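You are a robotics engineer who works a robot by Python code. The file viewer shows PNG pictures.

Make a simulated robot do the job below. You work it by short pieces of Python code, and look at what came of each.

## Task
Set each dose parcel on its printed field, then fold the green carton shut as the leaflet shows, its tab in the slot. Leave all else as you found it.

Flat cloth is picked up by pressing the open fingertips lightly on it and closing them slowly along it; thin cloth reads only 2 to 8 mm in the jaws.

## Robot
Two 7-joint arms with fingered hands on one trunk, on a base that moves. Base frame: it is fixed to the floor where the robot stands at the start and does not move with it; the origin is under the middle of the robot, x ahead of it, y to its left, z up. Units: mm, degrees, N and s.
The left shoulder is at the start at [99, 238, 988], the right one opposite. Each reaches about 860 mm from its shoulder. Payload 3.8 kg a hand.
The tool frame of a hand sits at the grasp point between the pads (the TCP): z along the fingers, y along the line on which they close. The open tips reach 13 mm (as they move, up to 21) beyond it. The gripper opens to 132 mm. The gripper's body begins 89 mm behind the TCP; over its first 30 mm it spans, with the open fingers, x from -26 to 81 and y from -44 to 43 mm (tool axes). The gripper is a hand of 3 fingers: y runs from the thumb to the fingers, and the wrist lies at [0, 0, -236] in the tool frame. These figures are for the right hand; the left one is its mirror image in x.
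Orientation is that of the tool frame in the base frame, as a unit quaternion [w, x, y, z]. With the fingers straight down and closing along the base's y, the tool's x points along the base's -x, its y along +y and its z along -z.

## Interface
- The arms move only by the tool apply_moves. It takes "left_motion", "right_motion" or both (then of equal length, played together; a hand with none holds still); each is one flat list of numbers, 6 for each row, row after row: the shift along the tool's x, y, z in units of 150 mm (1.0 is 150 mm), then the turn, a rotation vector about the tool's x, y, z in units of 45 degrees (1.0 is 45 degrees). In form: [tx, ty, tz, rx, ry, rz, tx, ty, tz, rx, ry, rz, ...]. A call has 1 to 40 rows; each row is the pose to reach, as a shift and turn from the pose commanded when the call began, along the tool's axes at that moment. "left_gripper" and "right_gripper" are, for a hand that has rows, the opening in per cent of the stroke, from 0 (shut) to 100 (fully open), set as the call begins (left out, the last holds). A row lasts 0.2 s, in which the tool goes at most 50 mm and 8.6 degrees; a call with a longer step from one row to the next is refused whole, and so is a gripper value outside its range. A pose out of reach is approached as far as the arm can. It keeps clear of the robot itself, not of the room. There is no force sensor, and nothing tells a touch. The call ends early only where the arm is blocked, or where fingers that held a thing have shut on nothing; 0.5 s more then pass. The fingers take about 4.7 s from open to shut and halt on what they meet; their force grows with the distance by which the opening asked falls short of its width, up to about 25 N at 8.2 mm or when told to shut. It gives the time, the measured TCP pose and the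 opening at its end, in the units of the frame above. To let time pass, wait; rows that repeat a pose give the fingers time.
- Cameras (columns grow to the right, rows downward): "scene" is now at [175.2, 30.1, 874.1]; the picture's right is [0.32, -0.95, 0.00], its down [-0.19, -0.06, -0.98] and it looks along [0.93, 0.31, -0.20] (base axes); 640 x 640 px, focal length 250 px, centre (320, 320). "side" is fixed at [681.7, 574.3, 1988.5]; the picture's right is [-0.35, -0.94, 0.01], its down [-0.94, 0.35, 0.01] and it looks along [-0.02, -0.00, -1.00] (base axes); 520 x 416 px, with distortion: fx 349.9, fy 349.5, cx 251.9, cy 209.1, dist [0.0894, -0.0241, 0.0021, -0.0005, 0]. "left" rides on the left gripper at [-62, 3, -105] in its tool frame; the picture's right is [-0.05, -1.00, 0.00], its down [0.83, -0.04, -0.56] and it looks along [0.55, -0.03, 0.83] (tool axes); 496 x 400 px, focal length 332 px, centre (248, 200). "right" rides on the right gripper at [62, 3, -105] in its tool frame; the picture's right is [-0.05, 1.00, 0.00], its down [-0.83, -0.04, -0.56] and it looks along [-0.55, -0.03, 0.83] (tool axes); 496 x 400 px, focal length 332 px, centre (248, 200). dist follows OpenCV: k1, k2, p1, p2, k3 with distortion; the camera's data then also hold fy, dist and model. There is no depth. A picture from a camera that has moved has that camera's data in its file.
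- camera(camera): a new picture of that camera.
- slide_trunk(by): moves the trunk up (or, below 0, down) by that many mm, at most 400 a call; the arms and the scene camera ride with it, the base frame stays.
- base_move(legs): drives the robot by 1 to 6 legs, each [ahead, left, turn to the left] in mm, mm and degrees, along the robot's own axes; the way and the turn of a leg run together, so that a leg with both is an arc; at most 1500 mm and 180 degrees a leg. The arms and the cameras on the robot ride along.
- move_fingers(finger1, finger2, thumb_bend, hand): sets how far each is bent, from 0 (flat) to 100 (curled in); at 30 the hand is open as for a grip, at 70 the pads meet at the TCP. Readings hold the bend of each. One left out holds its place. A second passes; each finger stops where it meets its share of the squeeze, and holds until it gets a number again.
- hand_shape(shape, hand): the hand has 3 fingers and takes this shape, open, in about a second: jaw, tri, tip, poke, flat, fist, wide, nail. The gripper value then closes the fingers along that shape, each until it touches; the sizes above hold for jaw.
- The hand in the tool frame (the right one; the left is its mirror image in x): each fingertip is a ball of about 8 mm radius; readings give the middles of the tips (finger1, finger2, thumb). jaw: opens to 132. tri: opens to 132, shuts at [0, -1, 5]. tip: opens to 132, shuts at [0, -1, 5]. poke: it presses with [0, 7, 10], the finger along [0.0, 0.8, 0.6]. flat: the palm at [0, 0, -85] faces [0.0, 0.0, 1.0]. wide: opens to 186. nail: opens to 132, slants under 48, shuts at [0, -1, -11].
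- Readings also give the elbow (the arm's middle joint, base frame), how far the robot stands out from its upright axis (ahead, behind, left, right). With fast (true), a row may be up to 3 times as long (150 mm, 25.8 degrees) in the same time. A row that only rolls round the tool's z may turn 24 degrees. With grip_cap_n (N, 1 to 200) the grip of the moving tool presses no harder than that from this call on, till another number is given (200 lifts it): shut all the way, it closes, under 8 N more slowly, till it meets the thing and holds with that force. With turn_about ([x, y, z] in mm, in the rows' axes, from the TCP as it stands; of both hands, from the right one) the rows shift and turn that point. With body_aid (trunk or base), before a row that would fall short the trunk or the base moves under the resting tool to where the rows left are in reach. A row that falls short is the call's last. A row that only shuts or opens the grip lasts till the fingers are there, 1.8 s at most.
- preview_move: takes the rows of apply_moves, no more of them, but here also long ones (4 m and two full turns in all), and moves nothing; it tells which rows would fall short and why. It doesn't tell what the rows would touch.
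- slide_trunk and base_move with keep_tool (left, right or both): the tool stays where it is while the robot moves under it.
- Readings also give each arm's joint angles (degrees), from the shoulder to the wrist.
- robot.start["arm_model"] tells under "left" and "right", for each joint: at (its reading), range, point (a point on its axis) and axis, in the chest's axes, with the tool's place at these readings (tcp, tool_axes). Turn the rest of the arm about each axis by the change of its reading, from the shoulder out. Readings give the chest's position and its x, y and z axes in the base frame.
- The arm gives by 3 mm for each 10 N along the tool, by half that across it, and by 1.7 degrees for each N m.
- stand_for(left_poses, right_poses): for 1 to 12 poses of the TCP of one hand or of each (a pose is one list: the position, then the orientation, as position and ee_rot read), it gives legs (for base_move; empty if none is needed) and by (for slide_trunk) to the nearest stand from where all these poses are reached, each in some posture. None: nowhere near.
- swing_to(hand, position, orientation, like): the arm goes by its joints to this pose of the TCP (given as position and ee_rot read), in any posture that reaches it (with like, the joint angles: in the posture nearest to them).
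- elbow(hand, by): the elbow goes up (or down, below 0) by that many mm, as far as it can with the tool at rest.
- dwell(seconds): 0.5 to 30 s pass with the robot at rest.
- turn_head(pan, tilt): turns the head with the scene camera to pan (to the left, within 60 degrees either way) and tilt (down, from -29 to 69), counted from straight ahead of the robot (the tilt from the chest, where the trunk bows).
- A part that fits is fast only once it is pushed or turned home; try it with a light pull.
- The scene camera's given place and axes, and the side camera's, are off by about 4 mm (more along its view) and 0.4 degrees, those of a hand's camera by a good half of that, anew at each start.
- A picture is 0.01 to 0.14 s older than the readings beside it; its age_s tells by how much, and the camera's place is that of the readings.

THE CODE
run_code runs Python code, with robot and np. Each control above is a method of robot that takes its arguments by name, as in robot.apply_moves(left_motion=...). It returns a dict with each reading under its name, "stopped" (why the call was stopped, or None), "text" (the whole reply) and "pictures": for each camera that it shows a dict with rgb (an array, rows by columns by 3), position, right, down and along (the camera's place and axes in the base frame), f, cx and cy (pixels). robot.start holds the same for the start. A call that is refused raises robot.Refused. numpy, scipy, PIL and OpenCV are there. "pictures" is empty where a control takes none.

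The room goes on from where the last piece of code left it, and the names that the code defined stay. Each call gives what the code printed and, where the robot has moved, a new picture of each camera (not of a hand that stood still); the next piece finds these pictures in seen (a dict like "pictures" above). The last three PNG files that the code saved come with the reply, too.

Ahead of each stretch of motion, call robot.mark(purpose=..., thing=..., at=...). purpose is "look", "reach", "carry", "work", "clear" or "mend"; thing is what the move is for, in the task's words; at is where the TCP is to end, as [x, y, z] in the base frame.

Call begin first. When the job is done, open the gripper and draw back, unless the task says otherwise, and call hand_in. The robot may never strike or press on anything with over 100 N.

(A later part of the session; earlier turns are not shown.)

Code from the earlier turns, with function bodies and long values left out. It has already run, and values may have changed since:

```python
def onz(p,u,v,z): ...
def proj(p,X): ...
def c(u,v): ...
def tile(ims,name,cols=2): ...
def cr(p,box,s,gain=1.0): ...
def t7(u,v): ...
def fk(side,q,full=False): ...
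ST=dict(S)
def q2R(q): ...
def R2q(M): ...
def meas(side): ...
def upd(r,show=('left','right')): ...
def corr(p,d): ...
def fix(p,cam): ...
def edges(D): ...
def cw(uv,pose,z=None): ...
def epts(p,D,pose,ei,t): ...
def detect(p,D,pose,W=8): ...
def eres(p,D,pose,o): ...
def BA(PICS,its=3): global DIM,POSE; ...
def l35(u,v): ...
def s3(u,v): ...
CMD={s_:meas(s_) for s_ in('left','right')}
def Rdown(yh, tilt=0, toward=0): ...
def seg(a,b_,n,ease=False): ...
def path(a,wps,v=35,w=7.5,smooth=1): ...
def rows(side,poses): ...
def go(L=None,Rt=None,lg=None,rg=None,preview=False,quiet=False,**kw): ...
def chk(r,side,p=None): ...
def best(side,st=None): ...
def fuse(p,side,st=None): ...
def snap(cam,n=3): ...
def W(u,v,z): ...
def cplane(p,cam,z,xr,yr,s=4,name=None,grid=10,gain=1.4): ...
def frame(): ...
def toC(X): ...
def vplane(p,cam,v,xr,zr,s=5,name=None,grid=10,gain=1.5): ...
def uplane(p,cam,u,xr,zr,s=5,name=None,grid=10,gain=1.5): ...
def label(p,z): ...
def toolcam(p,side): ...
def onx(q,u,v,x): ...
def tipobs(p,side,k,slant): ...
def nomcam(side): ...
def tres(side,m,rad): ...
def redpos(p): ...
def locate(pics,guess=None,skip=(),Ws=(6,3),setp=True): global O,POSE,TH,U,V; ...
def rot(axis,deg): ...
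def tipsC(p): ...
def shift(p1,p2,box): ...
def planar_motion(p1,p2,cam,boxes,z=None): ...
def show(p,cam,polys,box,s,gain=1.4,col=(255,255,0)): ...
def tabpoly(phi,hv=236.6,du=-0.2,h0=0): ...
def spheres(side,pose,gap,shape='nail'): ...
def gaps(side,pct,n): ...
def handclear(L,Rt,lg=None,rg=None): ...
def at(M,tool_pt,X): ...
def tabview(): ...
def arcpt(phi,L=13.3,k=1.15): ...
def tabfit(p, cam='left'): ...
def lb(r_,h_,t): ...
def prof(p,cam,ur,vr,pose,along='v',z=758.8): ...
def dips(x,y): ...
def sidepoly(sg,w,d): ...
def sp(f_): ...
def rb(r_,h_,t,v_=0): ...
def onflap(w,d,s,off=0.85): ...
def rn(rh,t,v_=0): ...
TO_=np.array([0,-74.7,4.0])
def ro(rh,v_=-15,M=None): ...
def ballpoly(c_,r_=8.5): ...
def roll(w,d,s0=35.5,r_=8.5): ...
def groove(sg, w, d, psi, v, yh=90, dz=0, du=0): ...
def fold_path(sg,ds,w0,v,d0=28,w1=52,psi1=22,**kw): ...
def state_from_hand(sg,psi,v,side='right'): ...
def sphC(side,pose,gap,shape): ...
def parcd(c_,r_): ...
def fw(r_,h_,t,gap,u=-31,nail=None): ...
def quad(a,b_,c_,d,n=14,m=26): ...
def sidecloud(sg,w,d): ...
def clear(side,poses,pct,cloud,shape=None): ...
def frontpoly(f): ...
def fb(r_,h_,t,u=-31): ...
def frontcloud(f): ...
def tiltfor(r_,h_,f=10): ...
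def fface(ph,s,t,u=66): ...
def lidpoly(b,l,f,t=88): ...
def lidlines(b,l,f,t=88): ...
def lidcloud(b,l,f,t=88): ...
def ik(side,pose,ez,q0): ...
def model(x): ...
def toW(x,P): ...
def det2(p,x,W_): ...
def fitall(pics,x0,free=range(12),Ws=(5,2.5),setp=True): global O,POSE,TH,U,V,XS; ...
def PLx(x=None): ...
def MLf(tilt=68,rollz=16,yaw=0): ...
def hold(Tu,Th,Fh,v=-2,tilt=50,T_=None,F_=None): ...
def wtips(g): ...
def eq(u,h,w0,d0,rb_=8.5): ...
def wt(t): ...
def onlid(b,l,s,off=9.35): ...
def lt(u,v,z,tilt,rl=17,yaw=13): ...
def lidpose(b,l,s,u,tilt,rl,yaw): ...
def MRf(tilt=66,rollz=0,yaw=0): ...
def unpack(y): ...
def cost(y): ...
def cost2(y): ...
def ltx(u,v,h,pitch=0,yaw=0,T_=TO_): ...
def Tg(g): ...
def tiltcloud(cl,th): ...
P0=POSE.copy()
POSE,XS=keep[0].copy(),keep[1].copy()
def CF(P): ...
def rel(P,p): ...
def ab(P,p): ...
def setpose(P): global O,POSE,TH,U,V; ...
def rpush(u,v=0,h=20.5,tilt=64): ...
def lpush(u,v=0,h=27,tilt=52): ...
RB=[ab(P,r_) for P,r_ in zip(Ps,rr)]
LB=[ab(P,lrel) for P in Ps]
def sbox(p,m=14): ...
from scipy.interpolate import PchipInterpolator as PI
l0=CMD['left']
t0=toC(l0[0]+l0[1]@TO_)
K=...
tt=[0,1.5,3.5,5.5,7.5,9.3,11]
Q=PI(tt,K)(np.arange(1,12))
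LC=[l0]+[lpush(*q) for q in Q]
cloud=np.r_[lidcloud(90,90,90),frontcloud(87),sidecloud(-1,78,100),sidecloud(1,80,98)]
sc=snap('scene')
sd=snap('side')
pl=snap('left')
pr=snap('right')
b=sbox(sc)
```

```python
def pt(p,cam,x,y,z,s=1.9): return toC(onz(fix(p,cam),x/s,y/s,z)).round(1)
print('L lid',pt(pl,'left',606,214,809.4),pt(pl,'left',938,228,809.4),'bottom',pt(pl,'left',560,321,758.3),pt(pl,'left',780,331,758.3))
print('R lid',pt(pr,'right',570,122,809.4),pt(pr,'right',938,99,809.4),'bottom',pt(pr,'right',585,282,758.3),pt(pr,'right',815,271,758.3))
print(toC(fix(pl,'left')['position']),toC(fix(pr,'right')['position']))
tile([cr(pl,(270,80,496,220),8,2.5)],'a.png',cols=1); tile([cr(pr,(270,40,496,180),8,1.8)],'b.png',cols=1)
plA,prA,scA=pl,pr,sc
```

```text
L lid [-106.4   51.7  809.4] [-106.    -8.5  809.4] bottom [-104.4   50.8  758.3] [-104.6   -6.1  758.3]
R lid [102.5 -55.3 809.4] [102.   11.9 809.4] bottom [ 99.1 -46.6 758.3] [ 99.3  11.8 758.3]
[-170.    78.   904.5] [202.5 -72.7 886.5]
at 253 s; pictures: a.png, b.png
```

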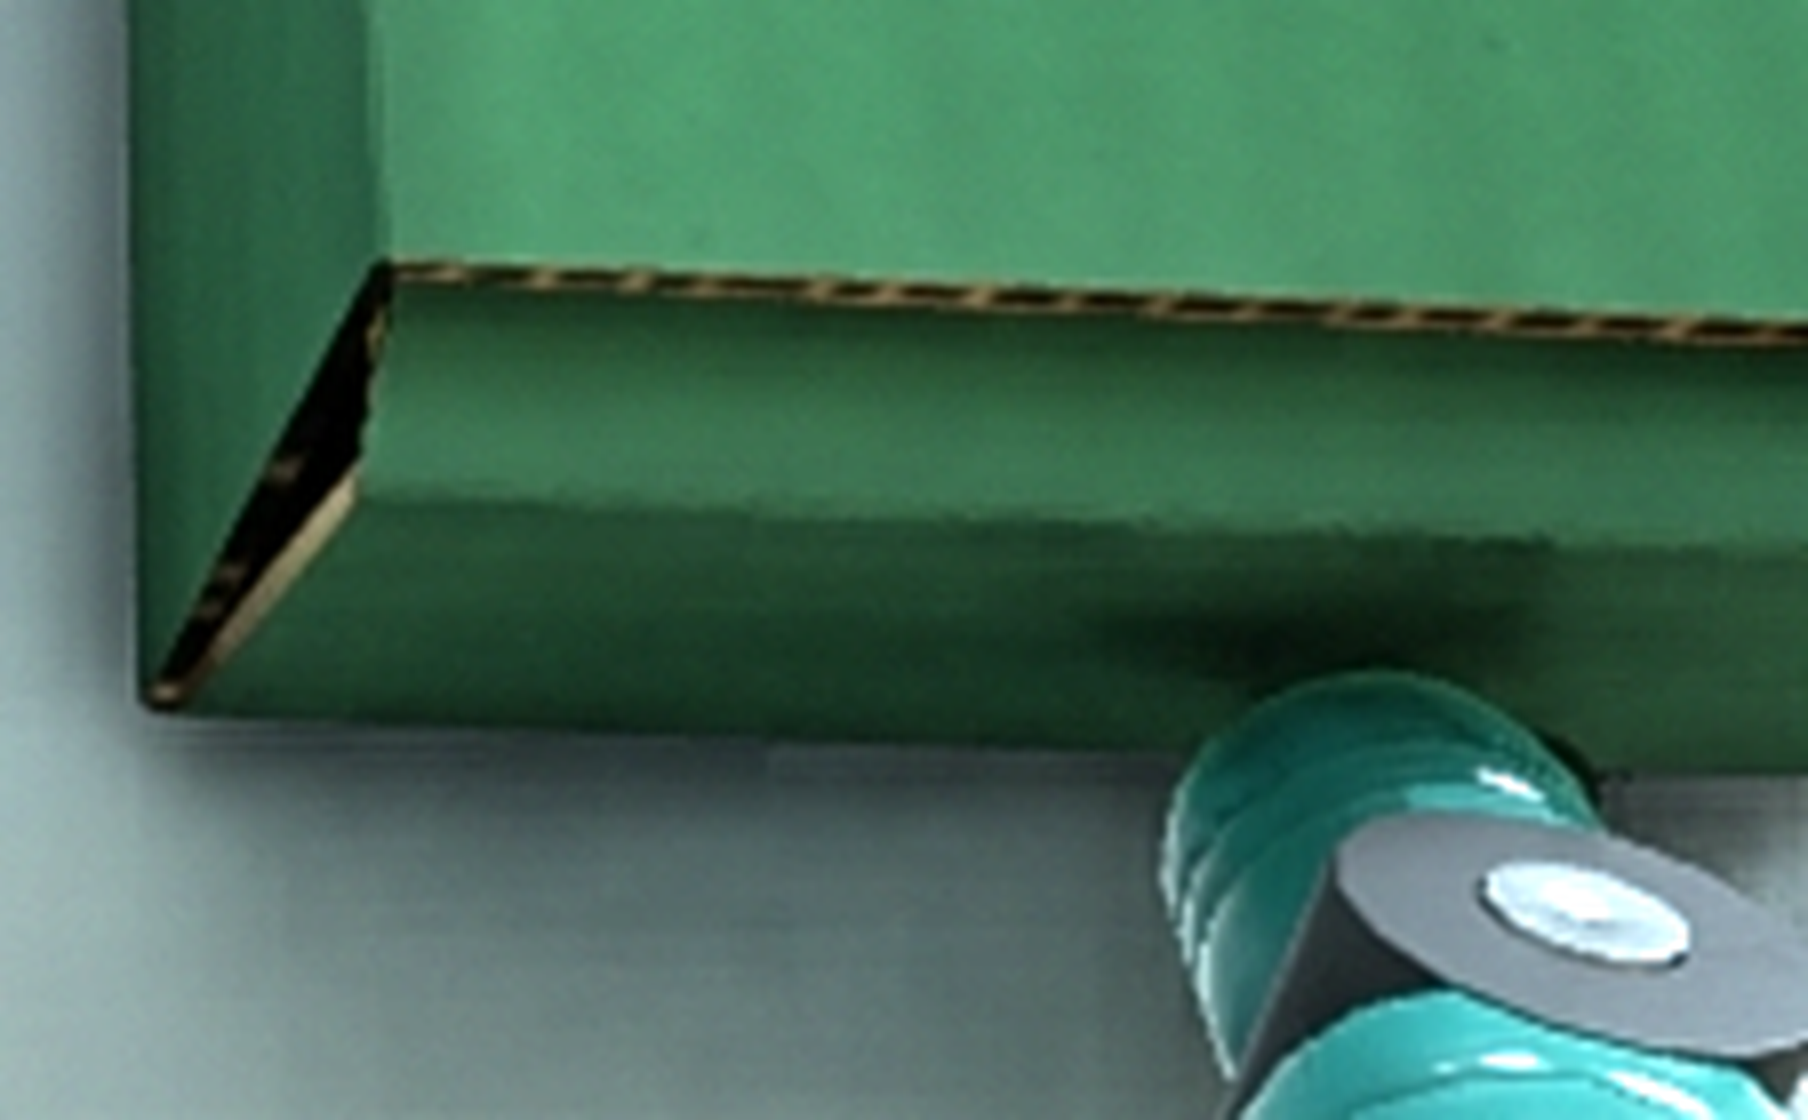

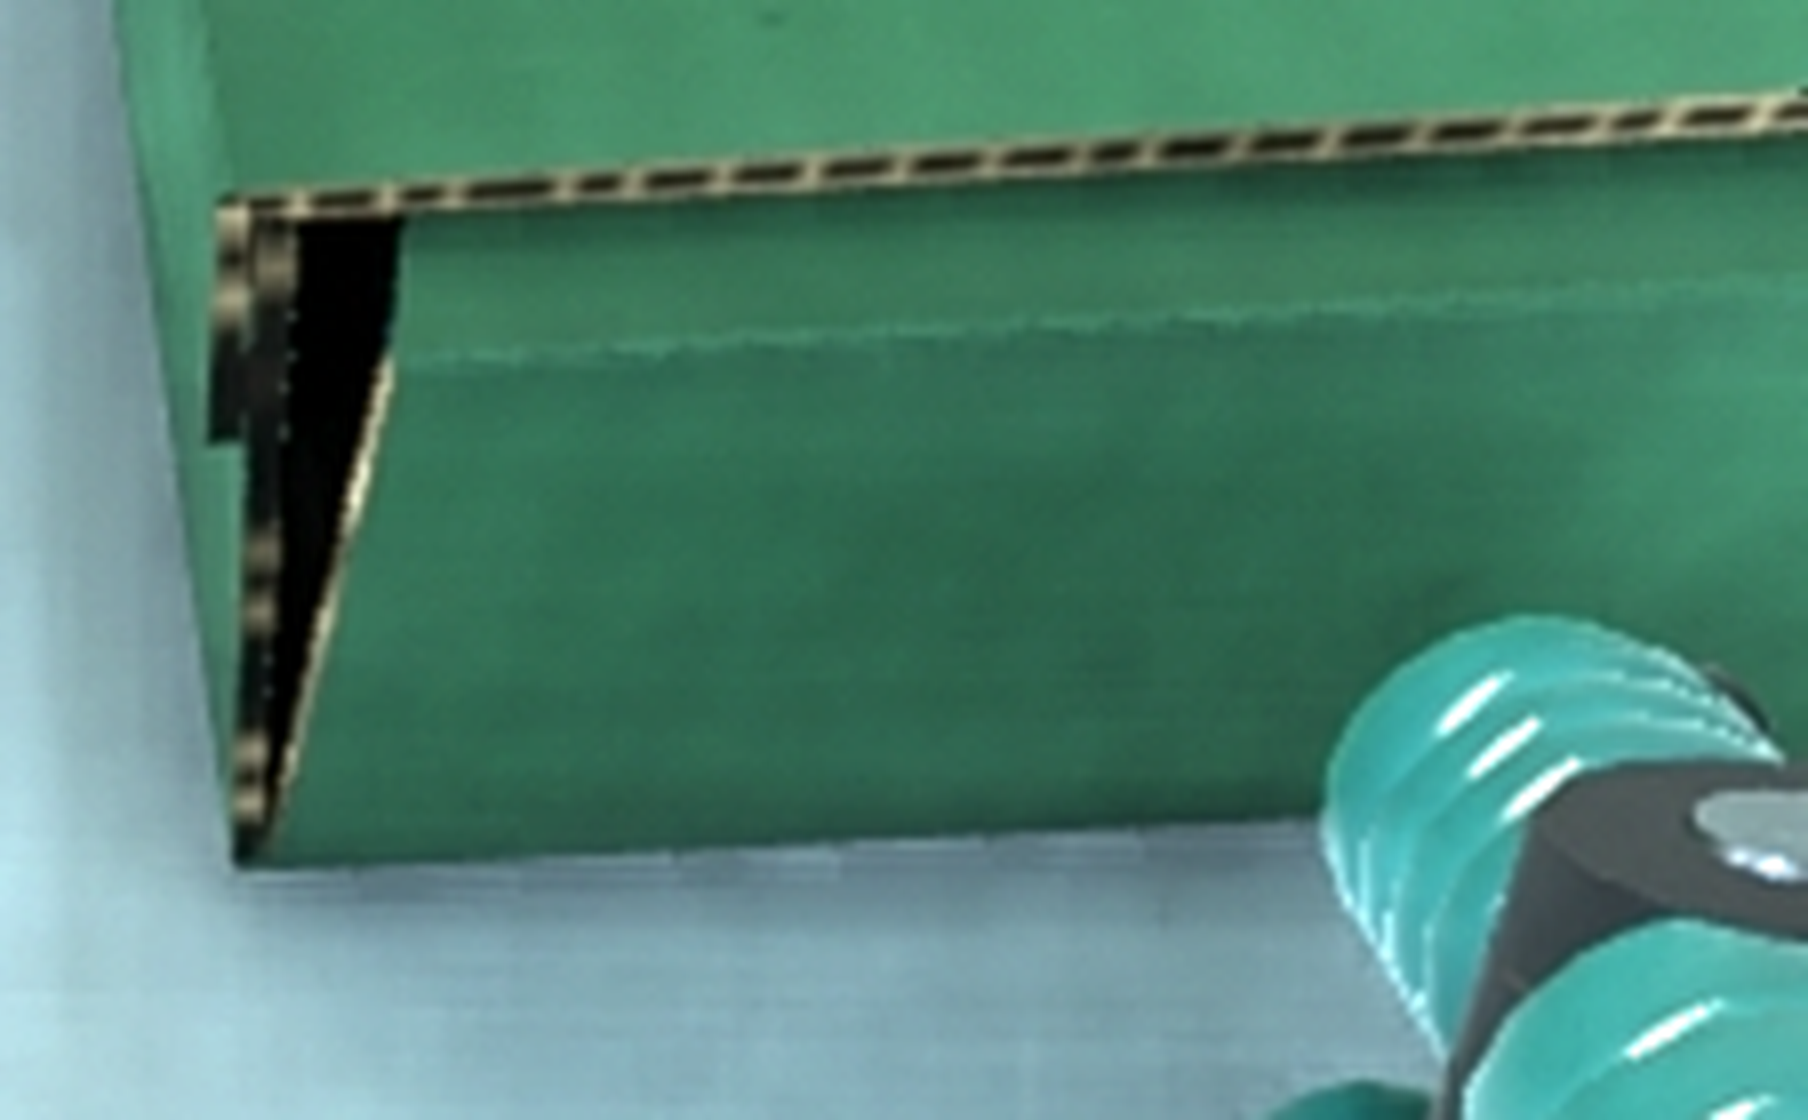

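```python
ul=[-123.5,-120.5,-116.5,-112.5,-108.5,-105]; ur=[126,120,116,111.5,107,103]
LD=[lpush(u,-3,27) for u in ul]; RD=[rpush(u,0,20.8) for u in ur]
robot.mark(purpose='work',thing='green carton (end walls)',at=LD[-1][0].round(0).tolist())
go(L=LD,Rt=RD,quiet=True)
def look():
    global sc,sd,pl,pr
    sc=snap('scene'); sd=snap('side'); pl=snap('left'); pr=snap('right')
    print(tipsC(pl),tipsC(pr))
    tile([show(sc,'scene',PLx(),b,7,2.0),cr(sc,tuple(b),7,2.0)],'a.png',cols=1)
    tile([cr(pl,(270,120,496,300),8,2.5)],'b.png',cols=1); tile([cr(pr,(270,80,496,260),8,1.8)],'c.png',cols=1)
look()
```

```text
err left [ 0.5 -0.3  0.8] [-0.1 -0.  -0.4] t 254.3
  err right [-1.6 -1.1  0.6] [ 0.2  0.  -0.3] t 254.3
[[ -94.8  145.5  796.7]
 [-109.5  146.   777. ]
 [-104.4   -1.7  787.3]] [[  98.5   -1.8  792.6]
 [ 109.4   -1.4  770.7]
 [ 104.6 -152.9  782.3]]
at 254 s; pictures: scene, right, left, side, a.png, b.png, c.png
```

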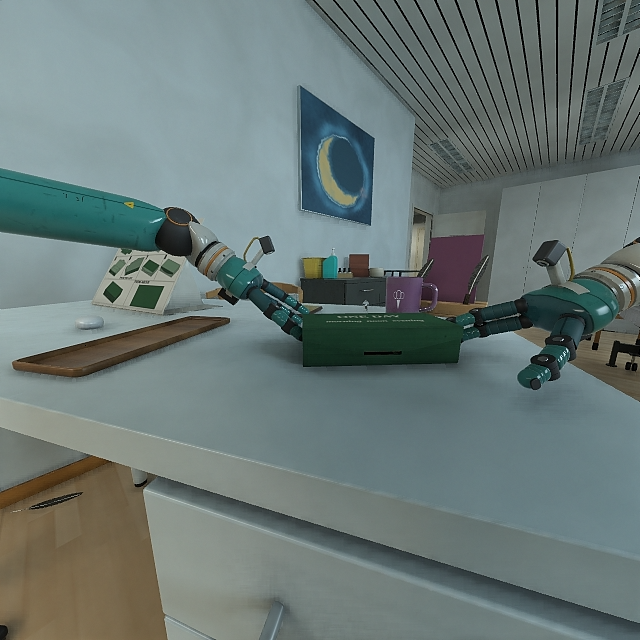

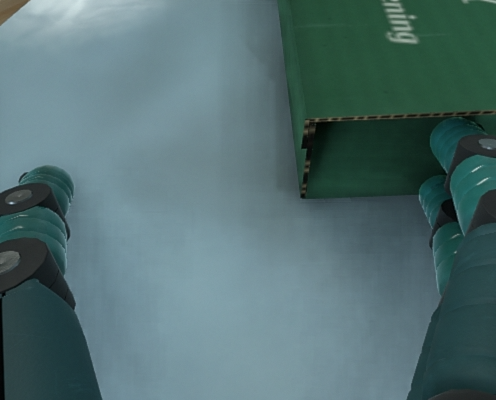

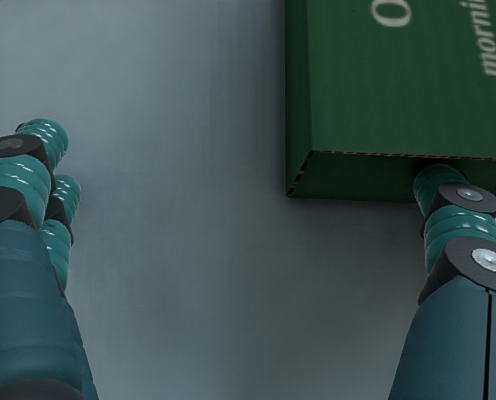

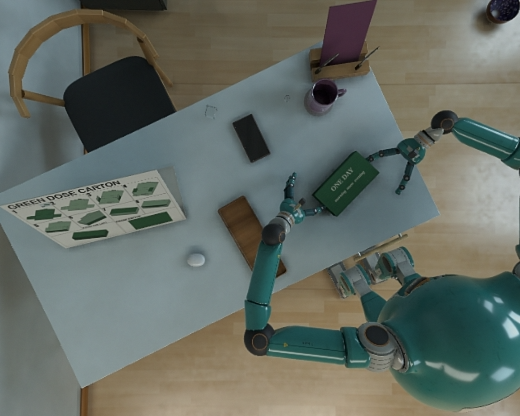

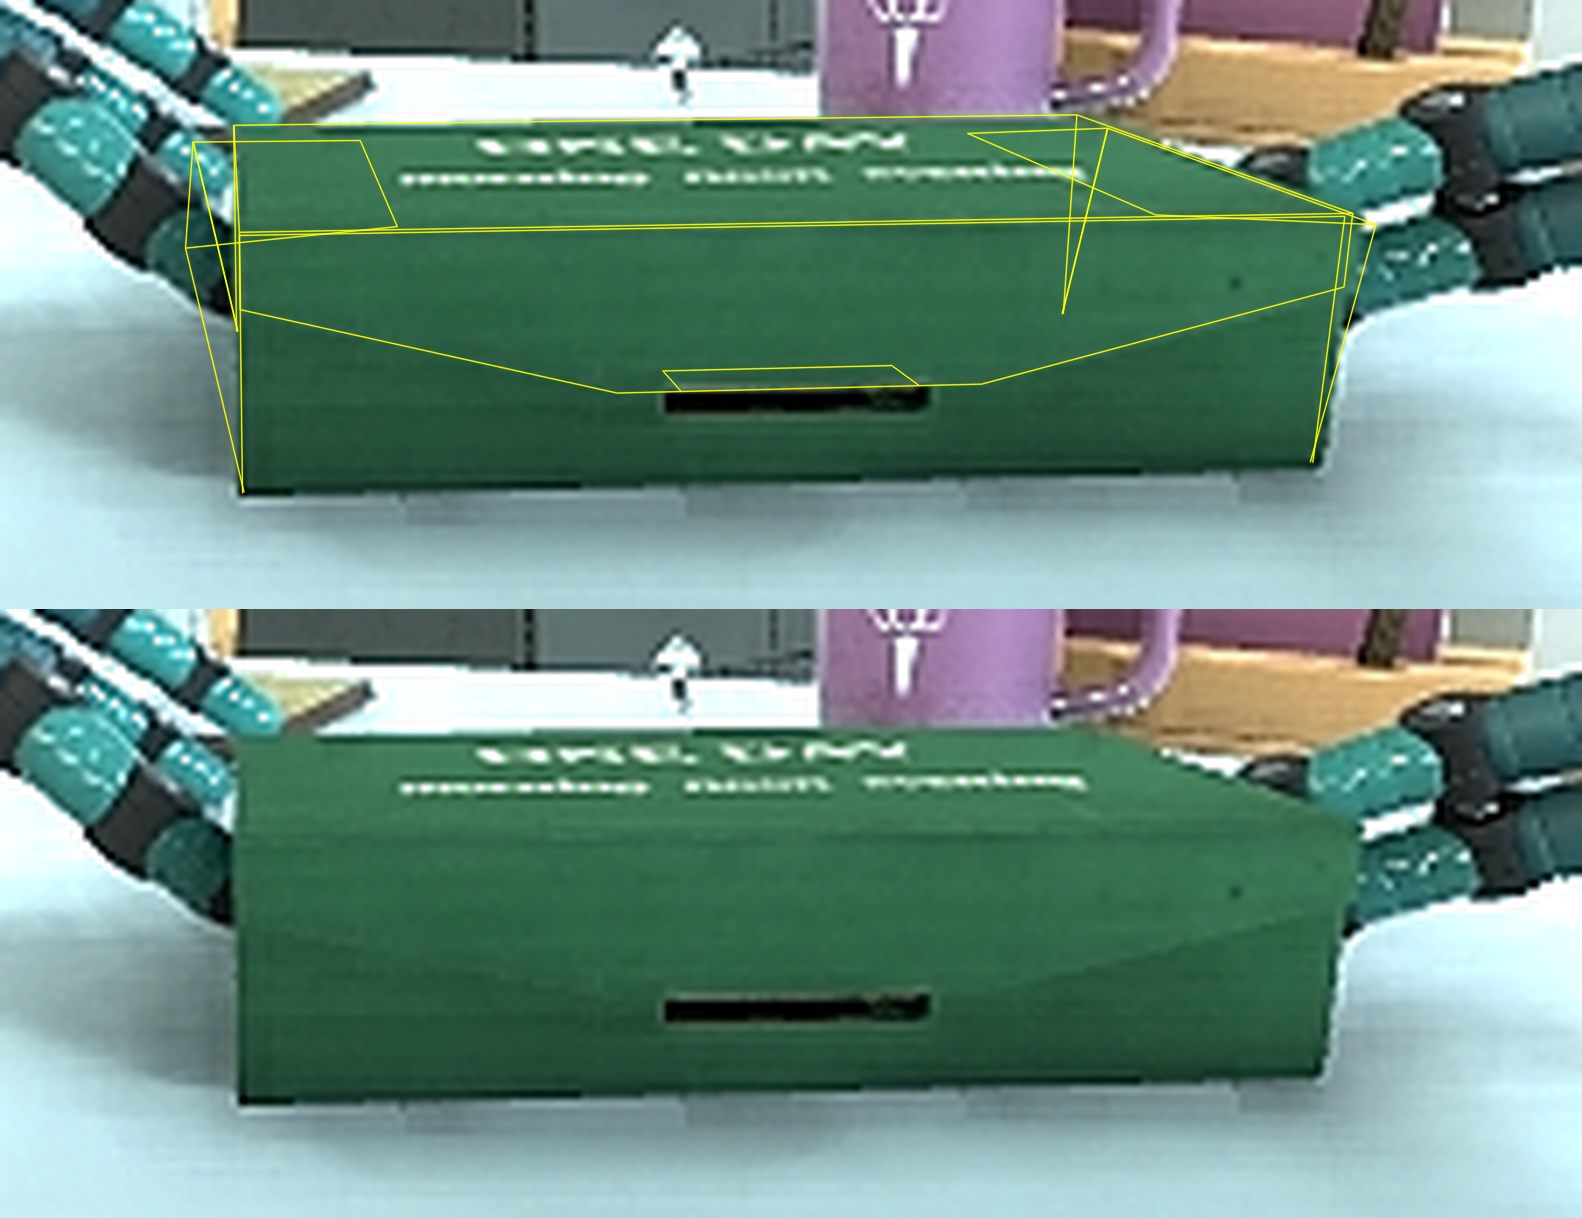

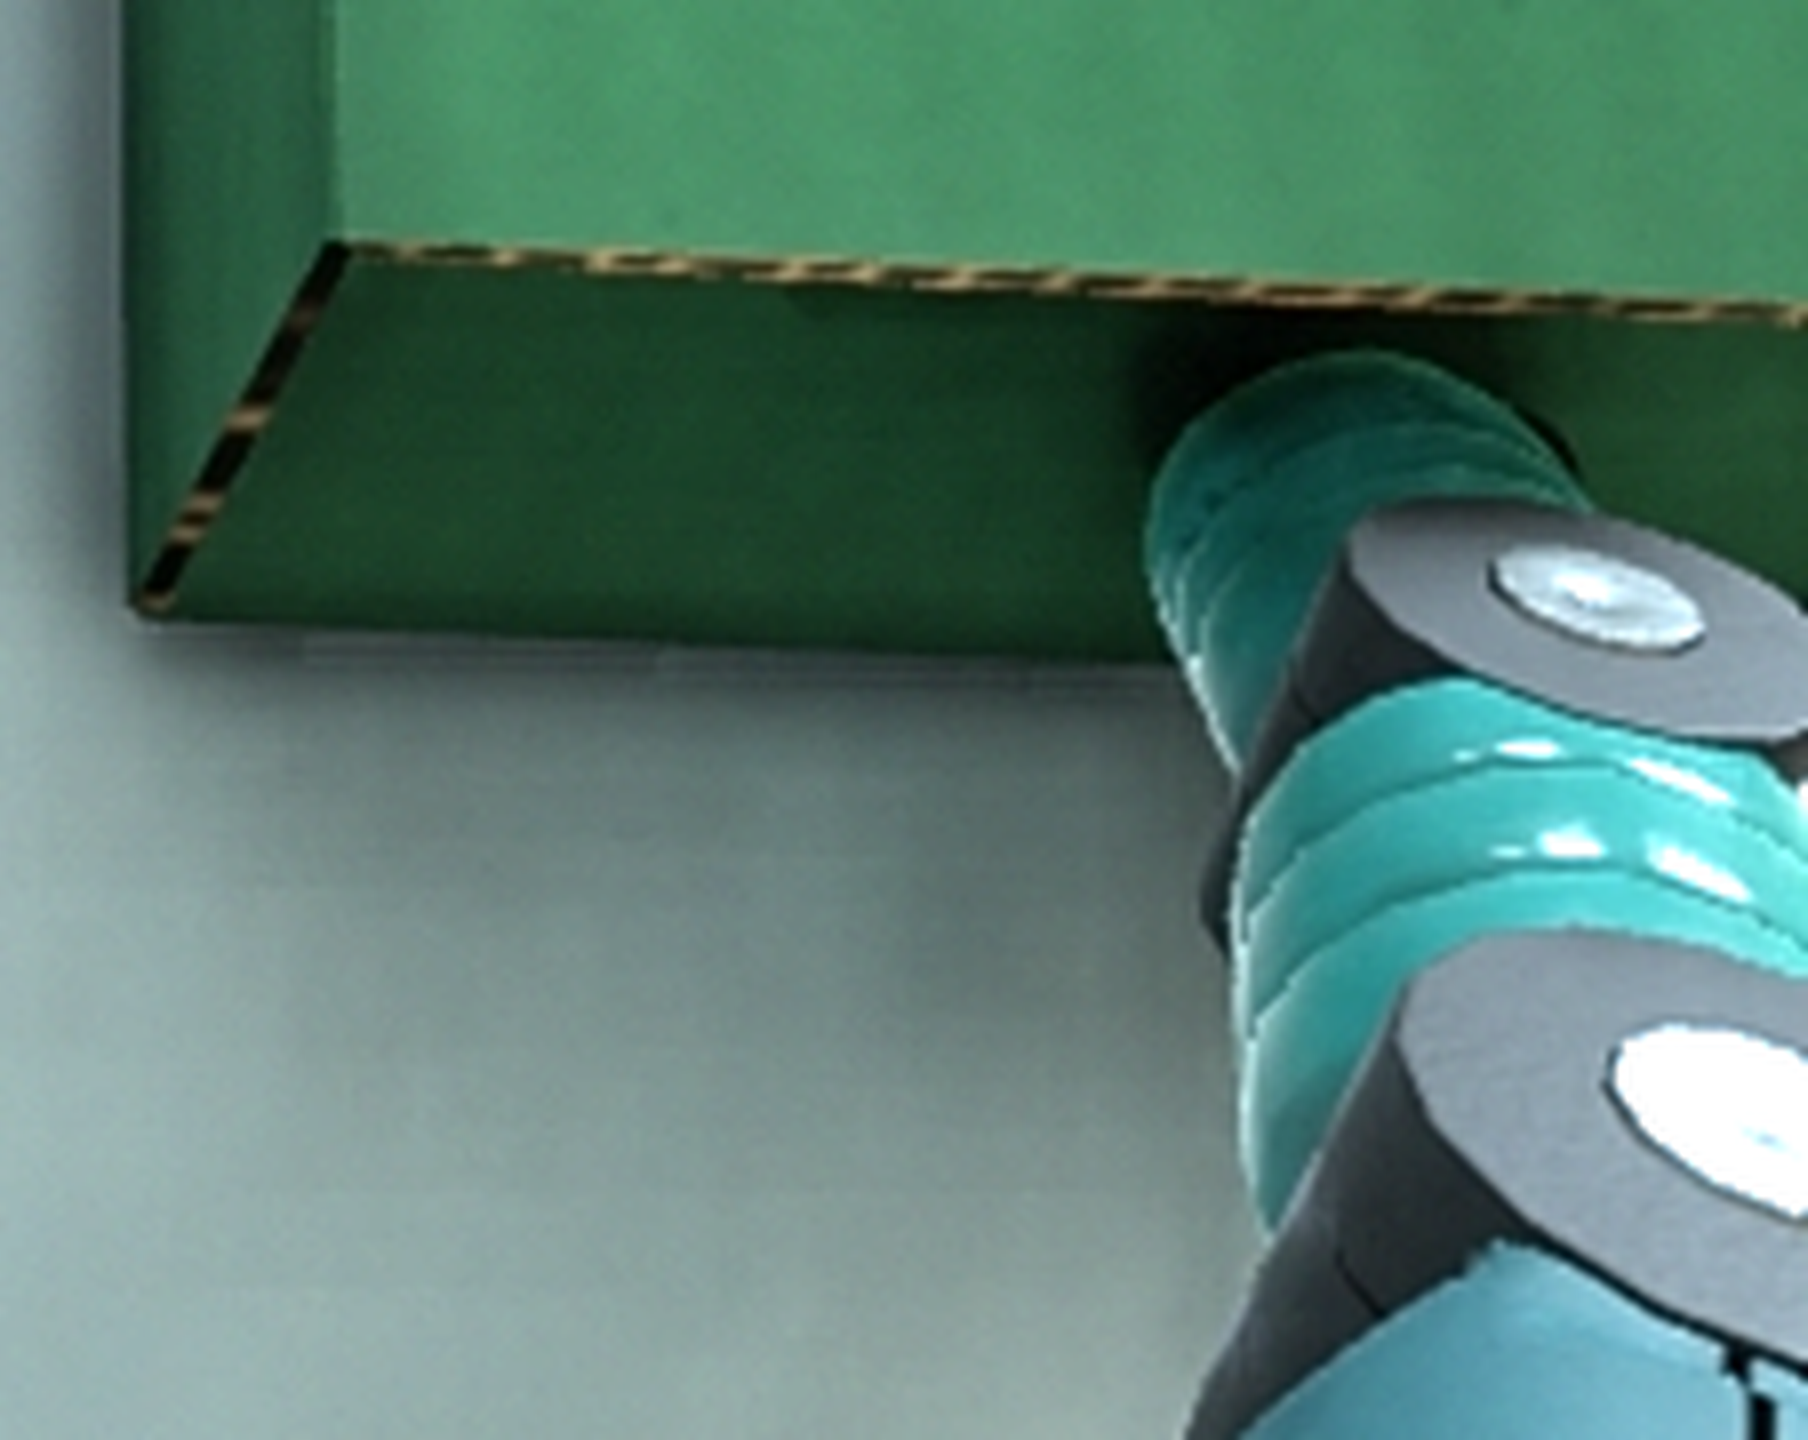

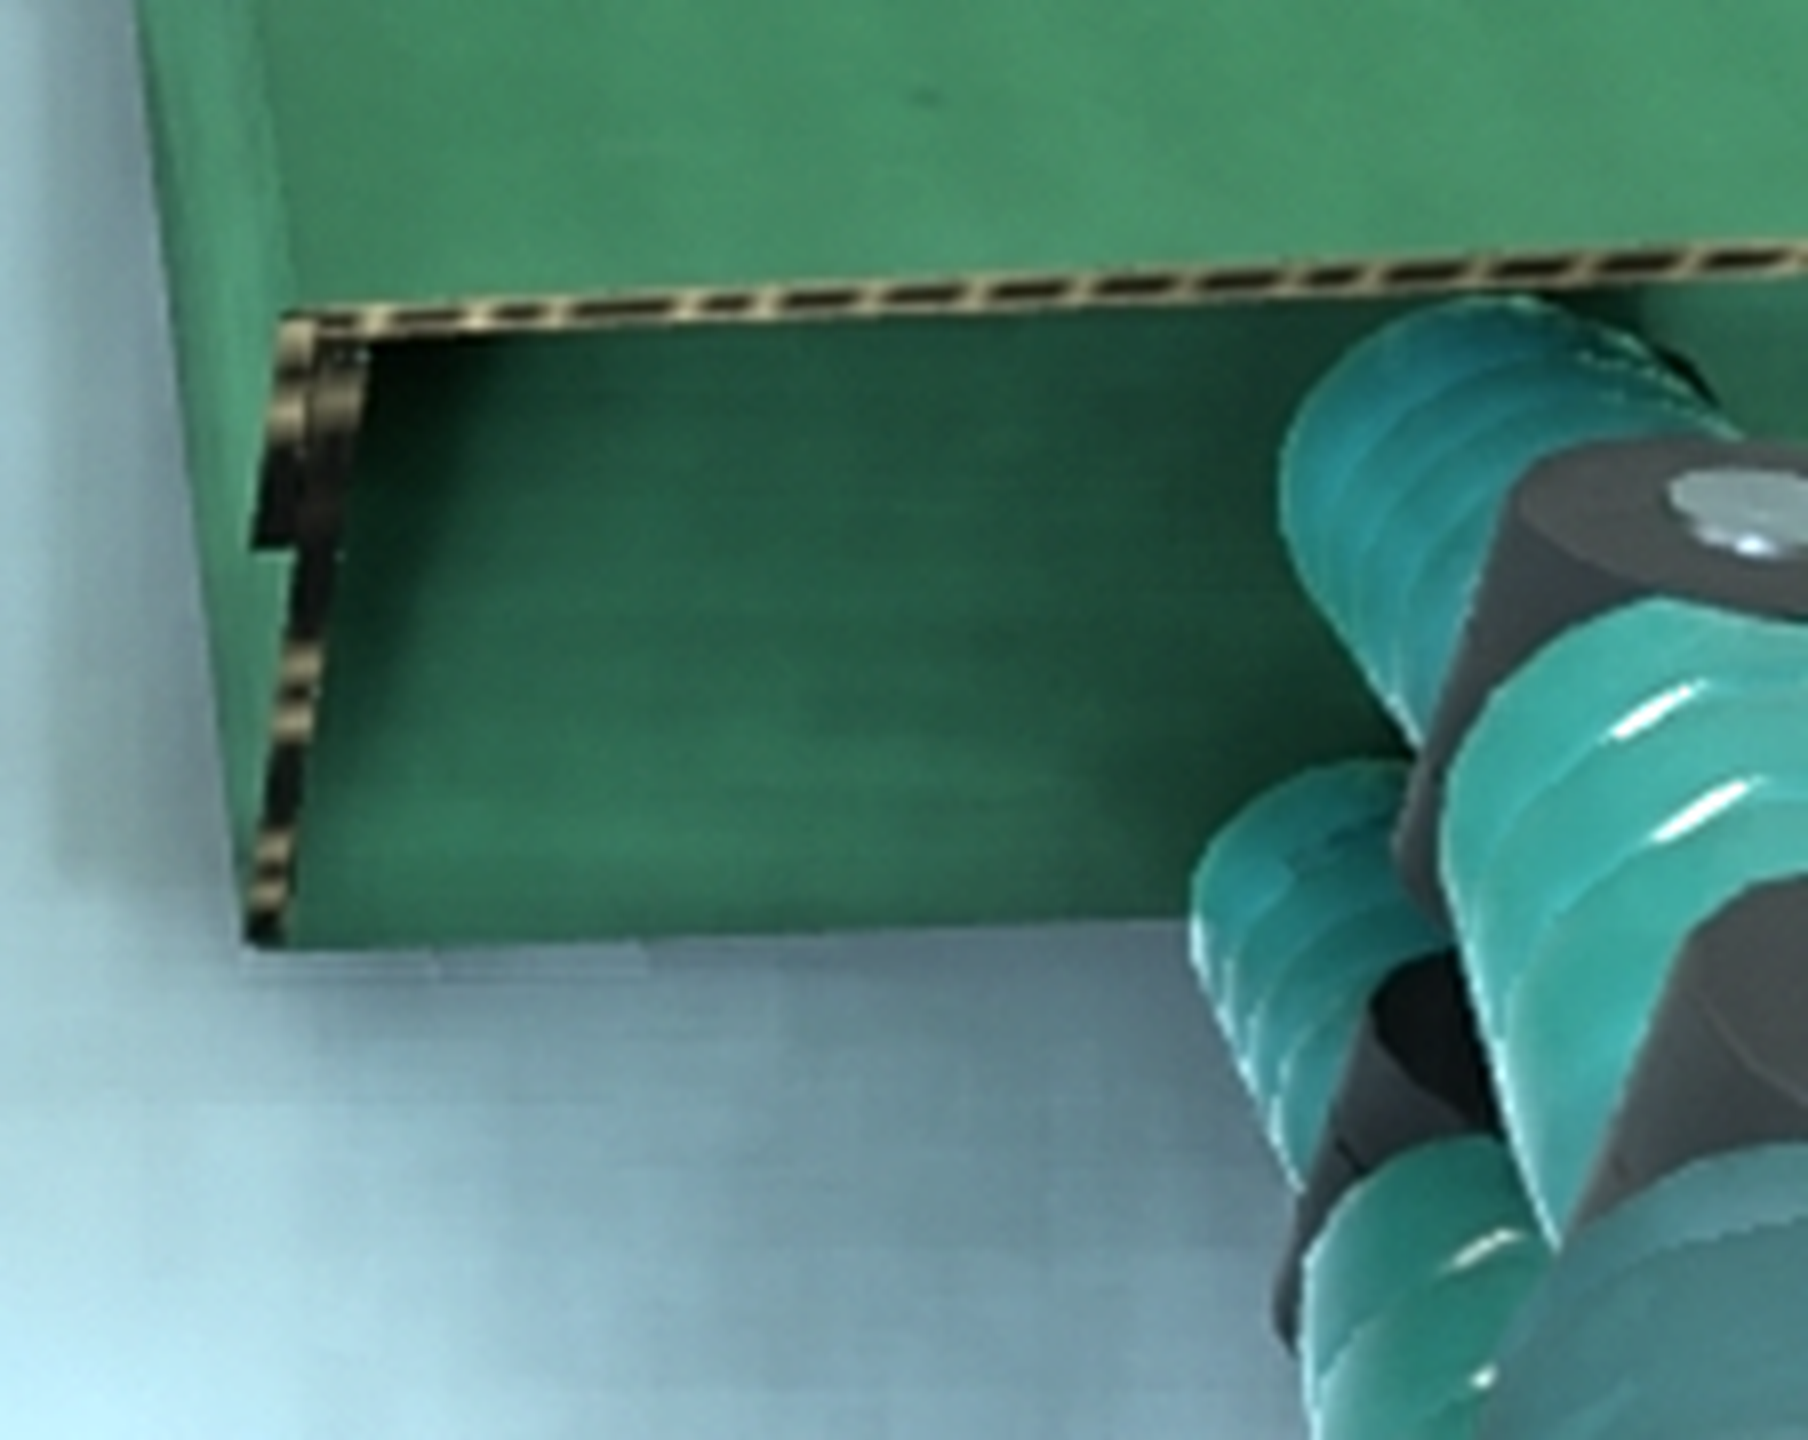

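```python
from scipy.optimize import brentq
def pl8(x,y,z): return pt(pl,'left',270+x/8,120+y/8,z,1)
def pr8(x,y,z): return pt(pr,'right',270+x/8,80+y/8,z,1)
print('A L',pt(plA,'left',270+1400/8,80+305/8,808.4,1),pt(plA,'left',270+1150/8,80+750/8,759.2,1),'R',pt(prA,'right',270+1500/8,40+108/8,808.4,1),pt(prA,'right',270+1300/8,40+818/8,759.2,1))
print('L',pl8(1400,286,808.4),pl8(1150,662,759.2),'R',pr8(1500,255,808.4),pr8(1180,918,759.2))
def alpha(off,h,r): return brentq(lambda a:h*np.tan(np.radians(a))-r/np.cos(np.radians(a))-off,-40,60)
tl=tipsC(pl)[2]; tr=tipsC(pr)[0]
print(alpha(tl[0]-pl8(1150,662,759.2)[0],tl[2]-759.4,8.3),alpha(pr8(1180,918,759.2)[0]-tr[0],tr[2]-759.4,7.7))
```

```text
A L [-105.5    7.8  808.4] [-104.7   -7.3  759.2] R [100.3   0.6 808.4] [ 99.9  13.  759.2]
L [-102.8    7.5  808.4] [-102.6   -7.9  759.2] R [101.5  -9.9 808.4] [101.9  -2.9 759.2]
13.45968671620517 19.14143098523209
at 254 s; pictures: none, as the robot has not moved
```

```python
LD=[lpush(u,-3,26.6) for u in (-102.5,-100.5,-99)]; RD=[rpush(u,0,20.2) for u in (101.5,100,99)]
robot.mark(purpose='work',thing='green carton (end walls)',at=LD[-1][0].round(0).tolist())
go(L=LD,Rt=RD,quiet=True)
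look()
```

```text
err left [ 1.1 -0.6 -0.3] [-0.1 -0.  -0.4] t 255.5
  err right [-0.7 -0.7  1.1] [ 0.1  0.2 -0.2] t 255.5
[[ -88.9  146.6  795.3]
 [-103.5  147.2  775.7]
 [ -98.3   -2.2  786.4]] [[  94.2   -1.   792.6]
 [ 105.6   -1.   769.8]
 [ 100.8 -152.4  781.8]]
at 255 s; pictures: scene, right, left, side, a.png, b.png, c.png
```

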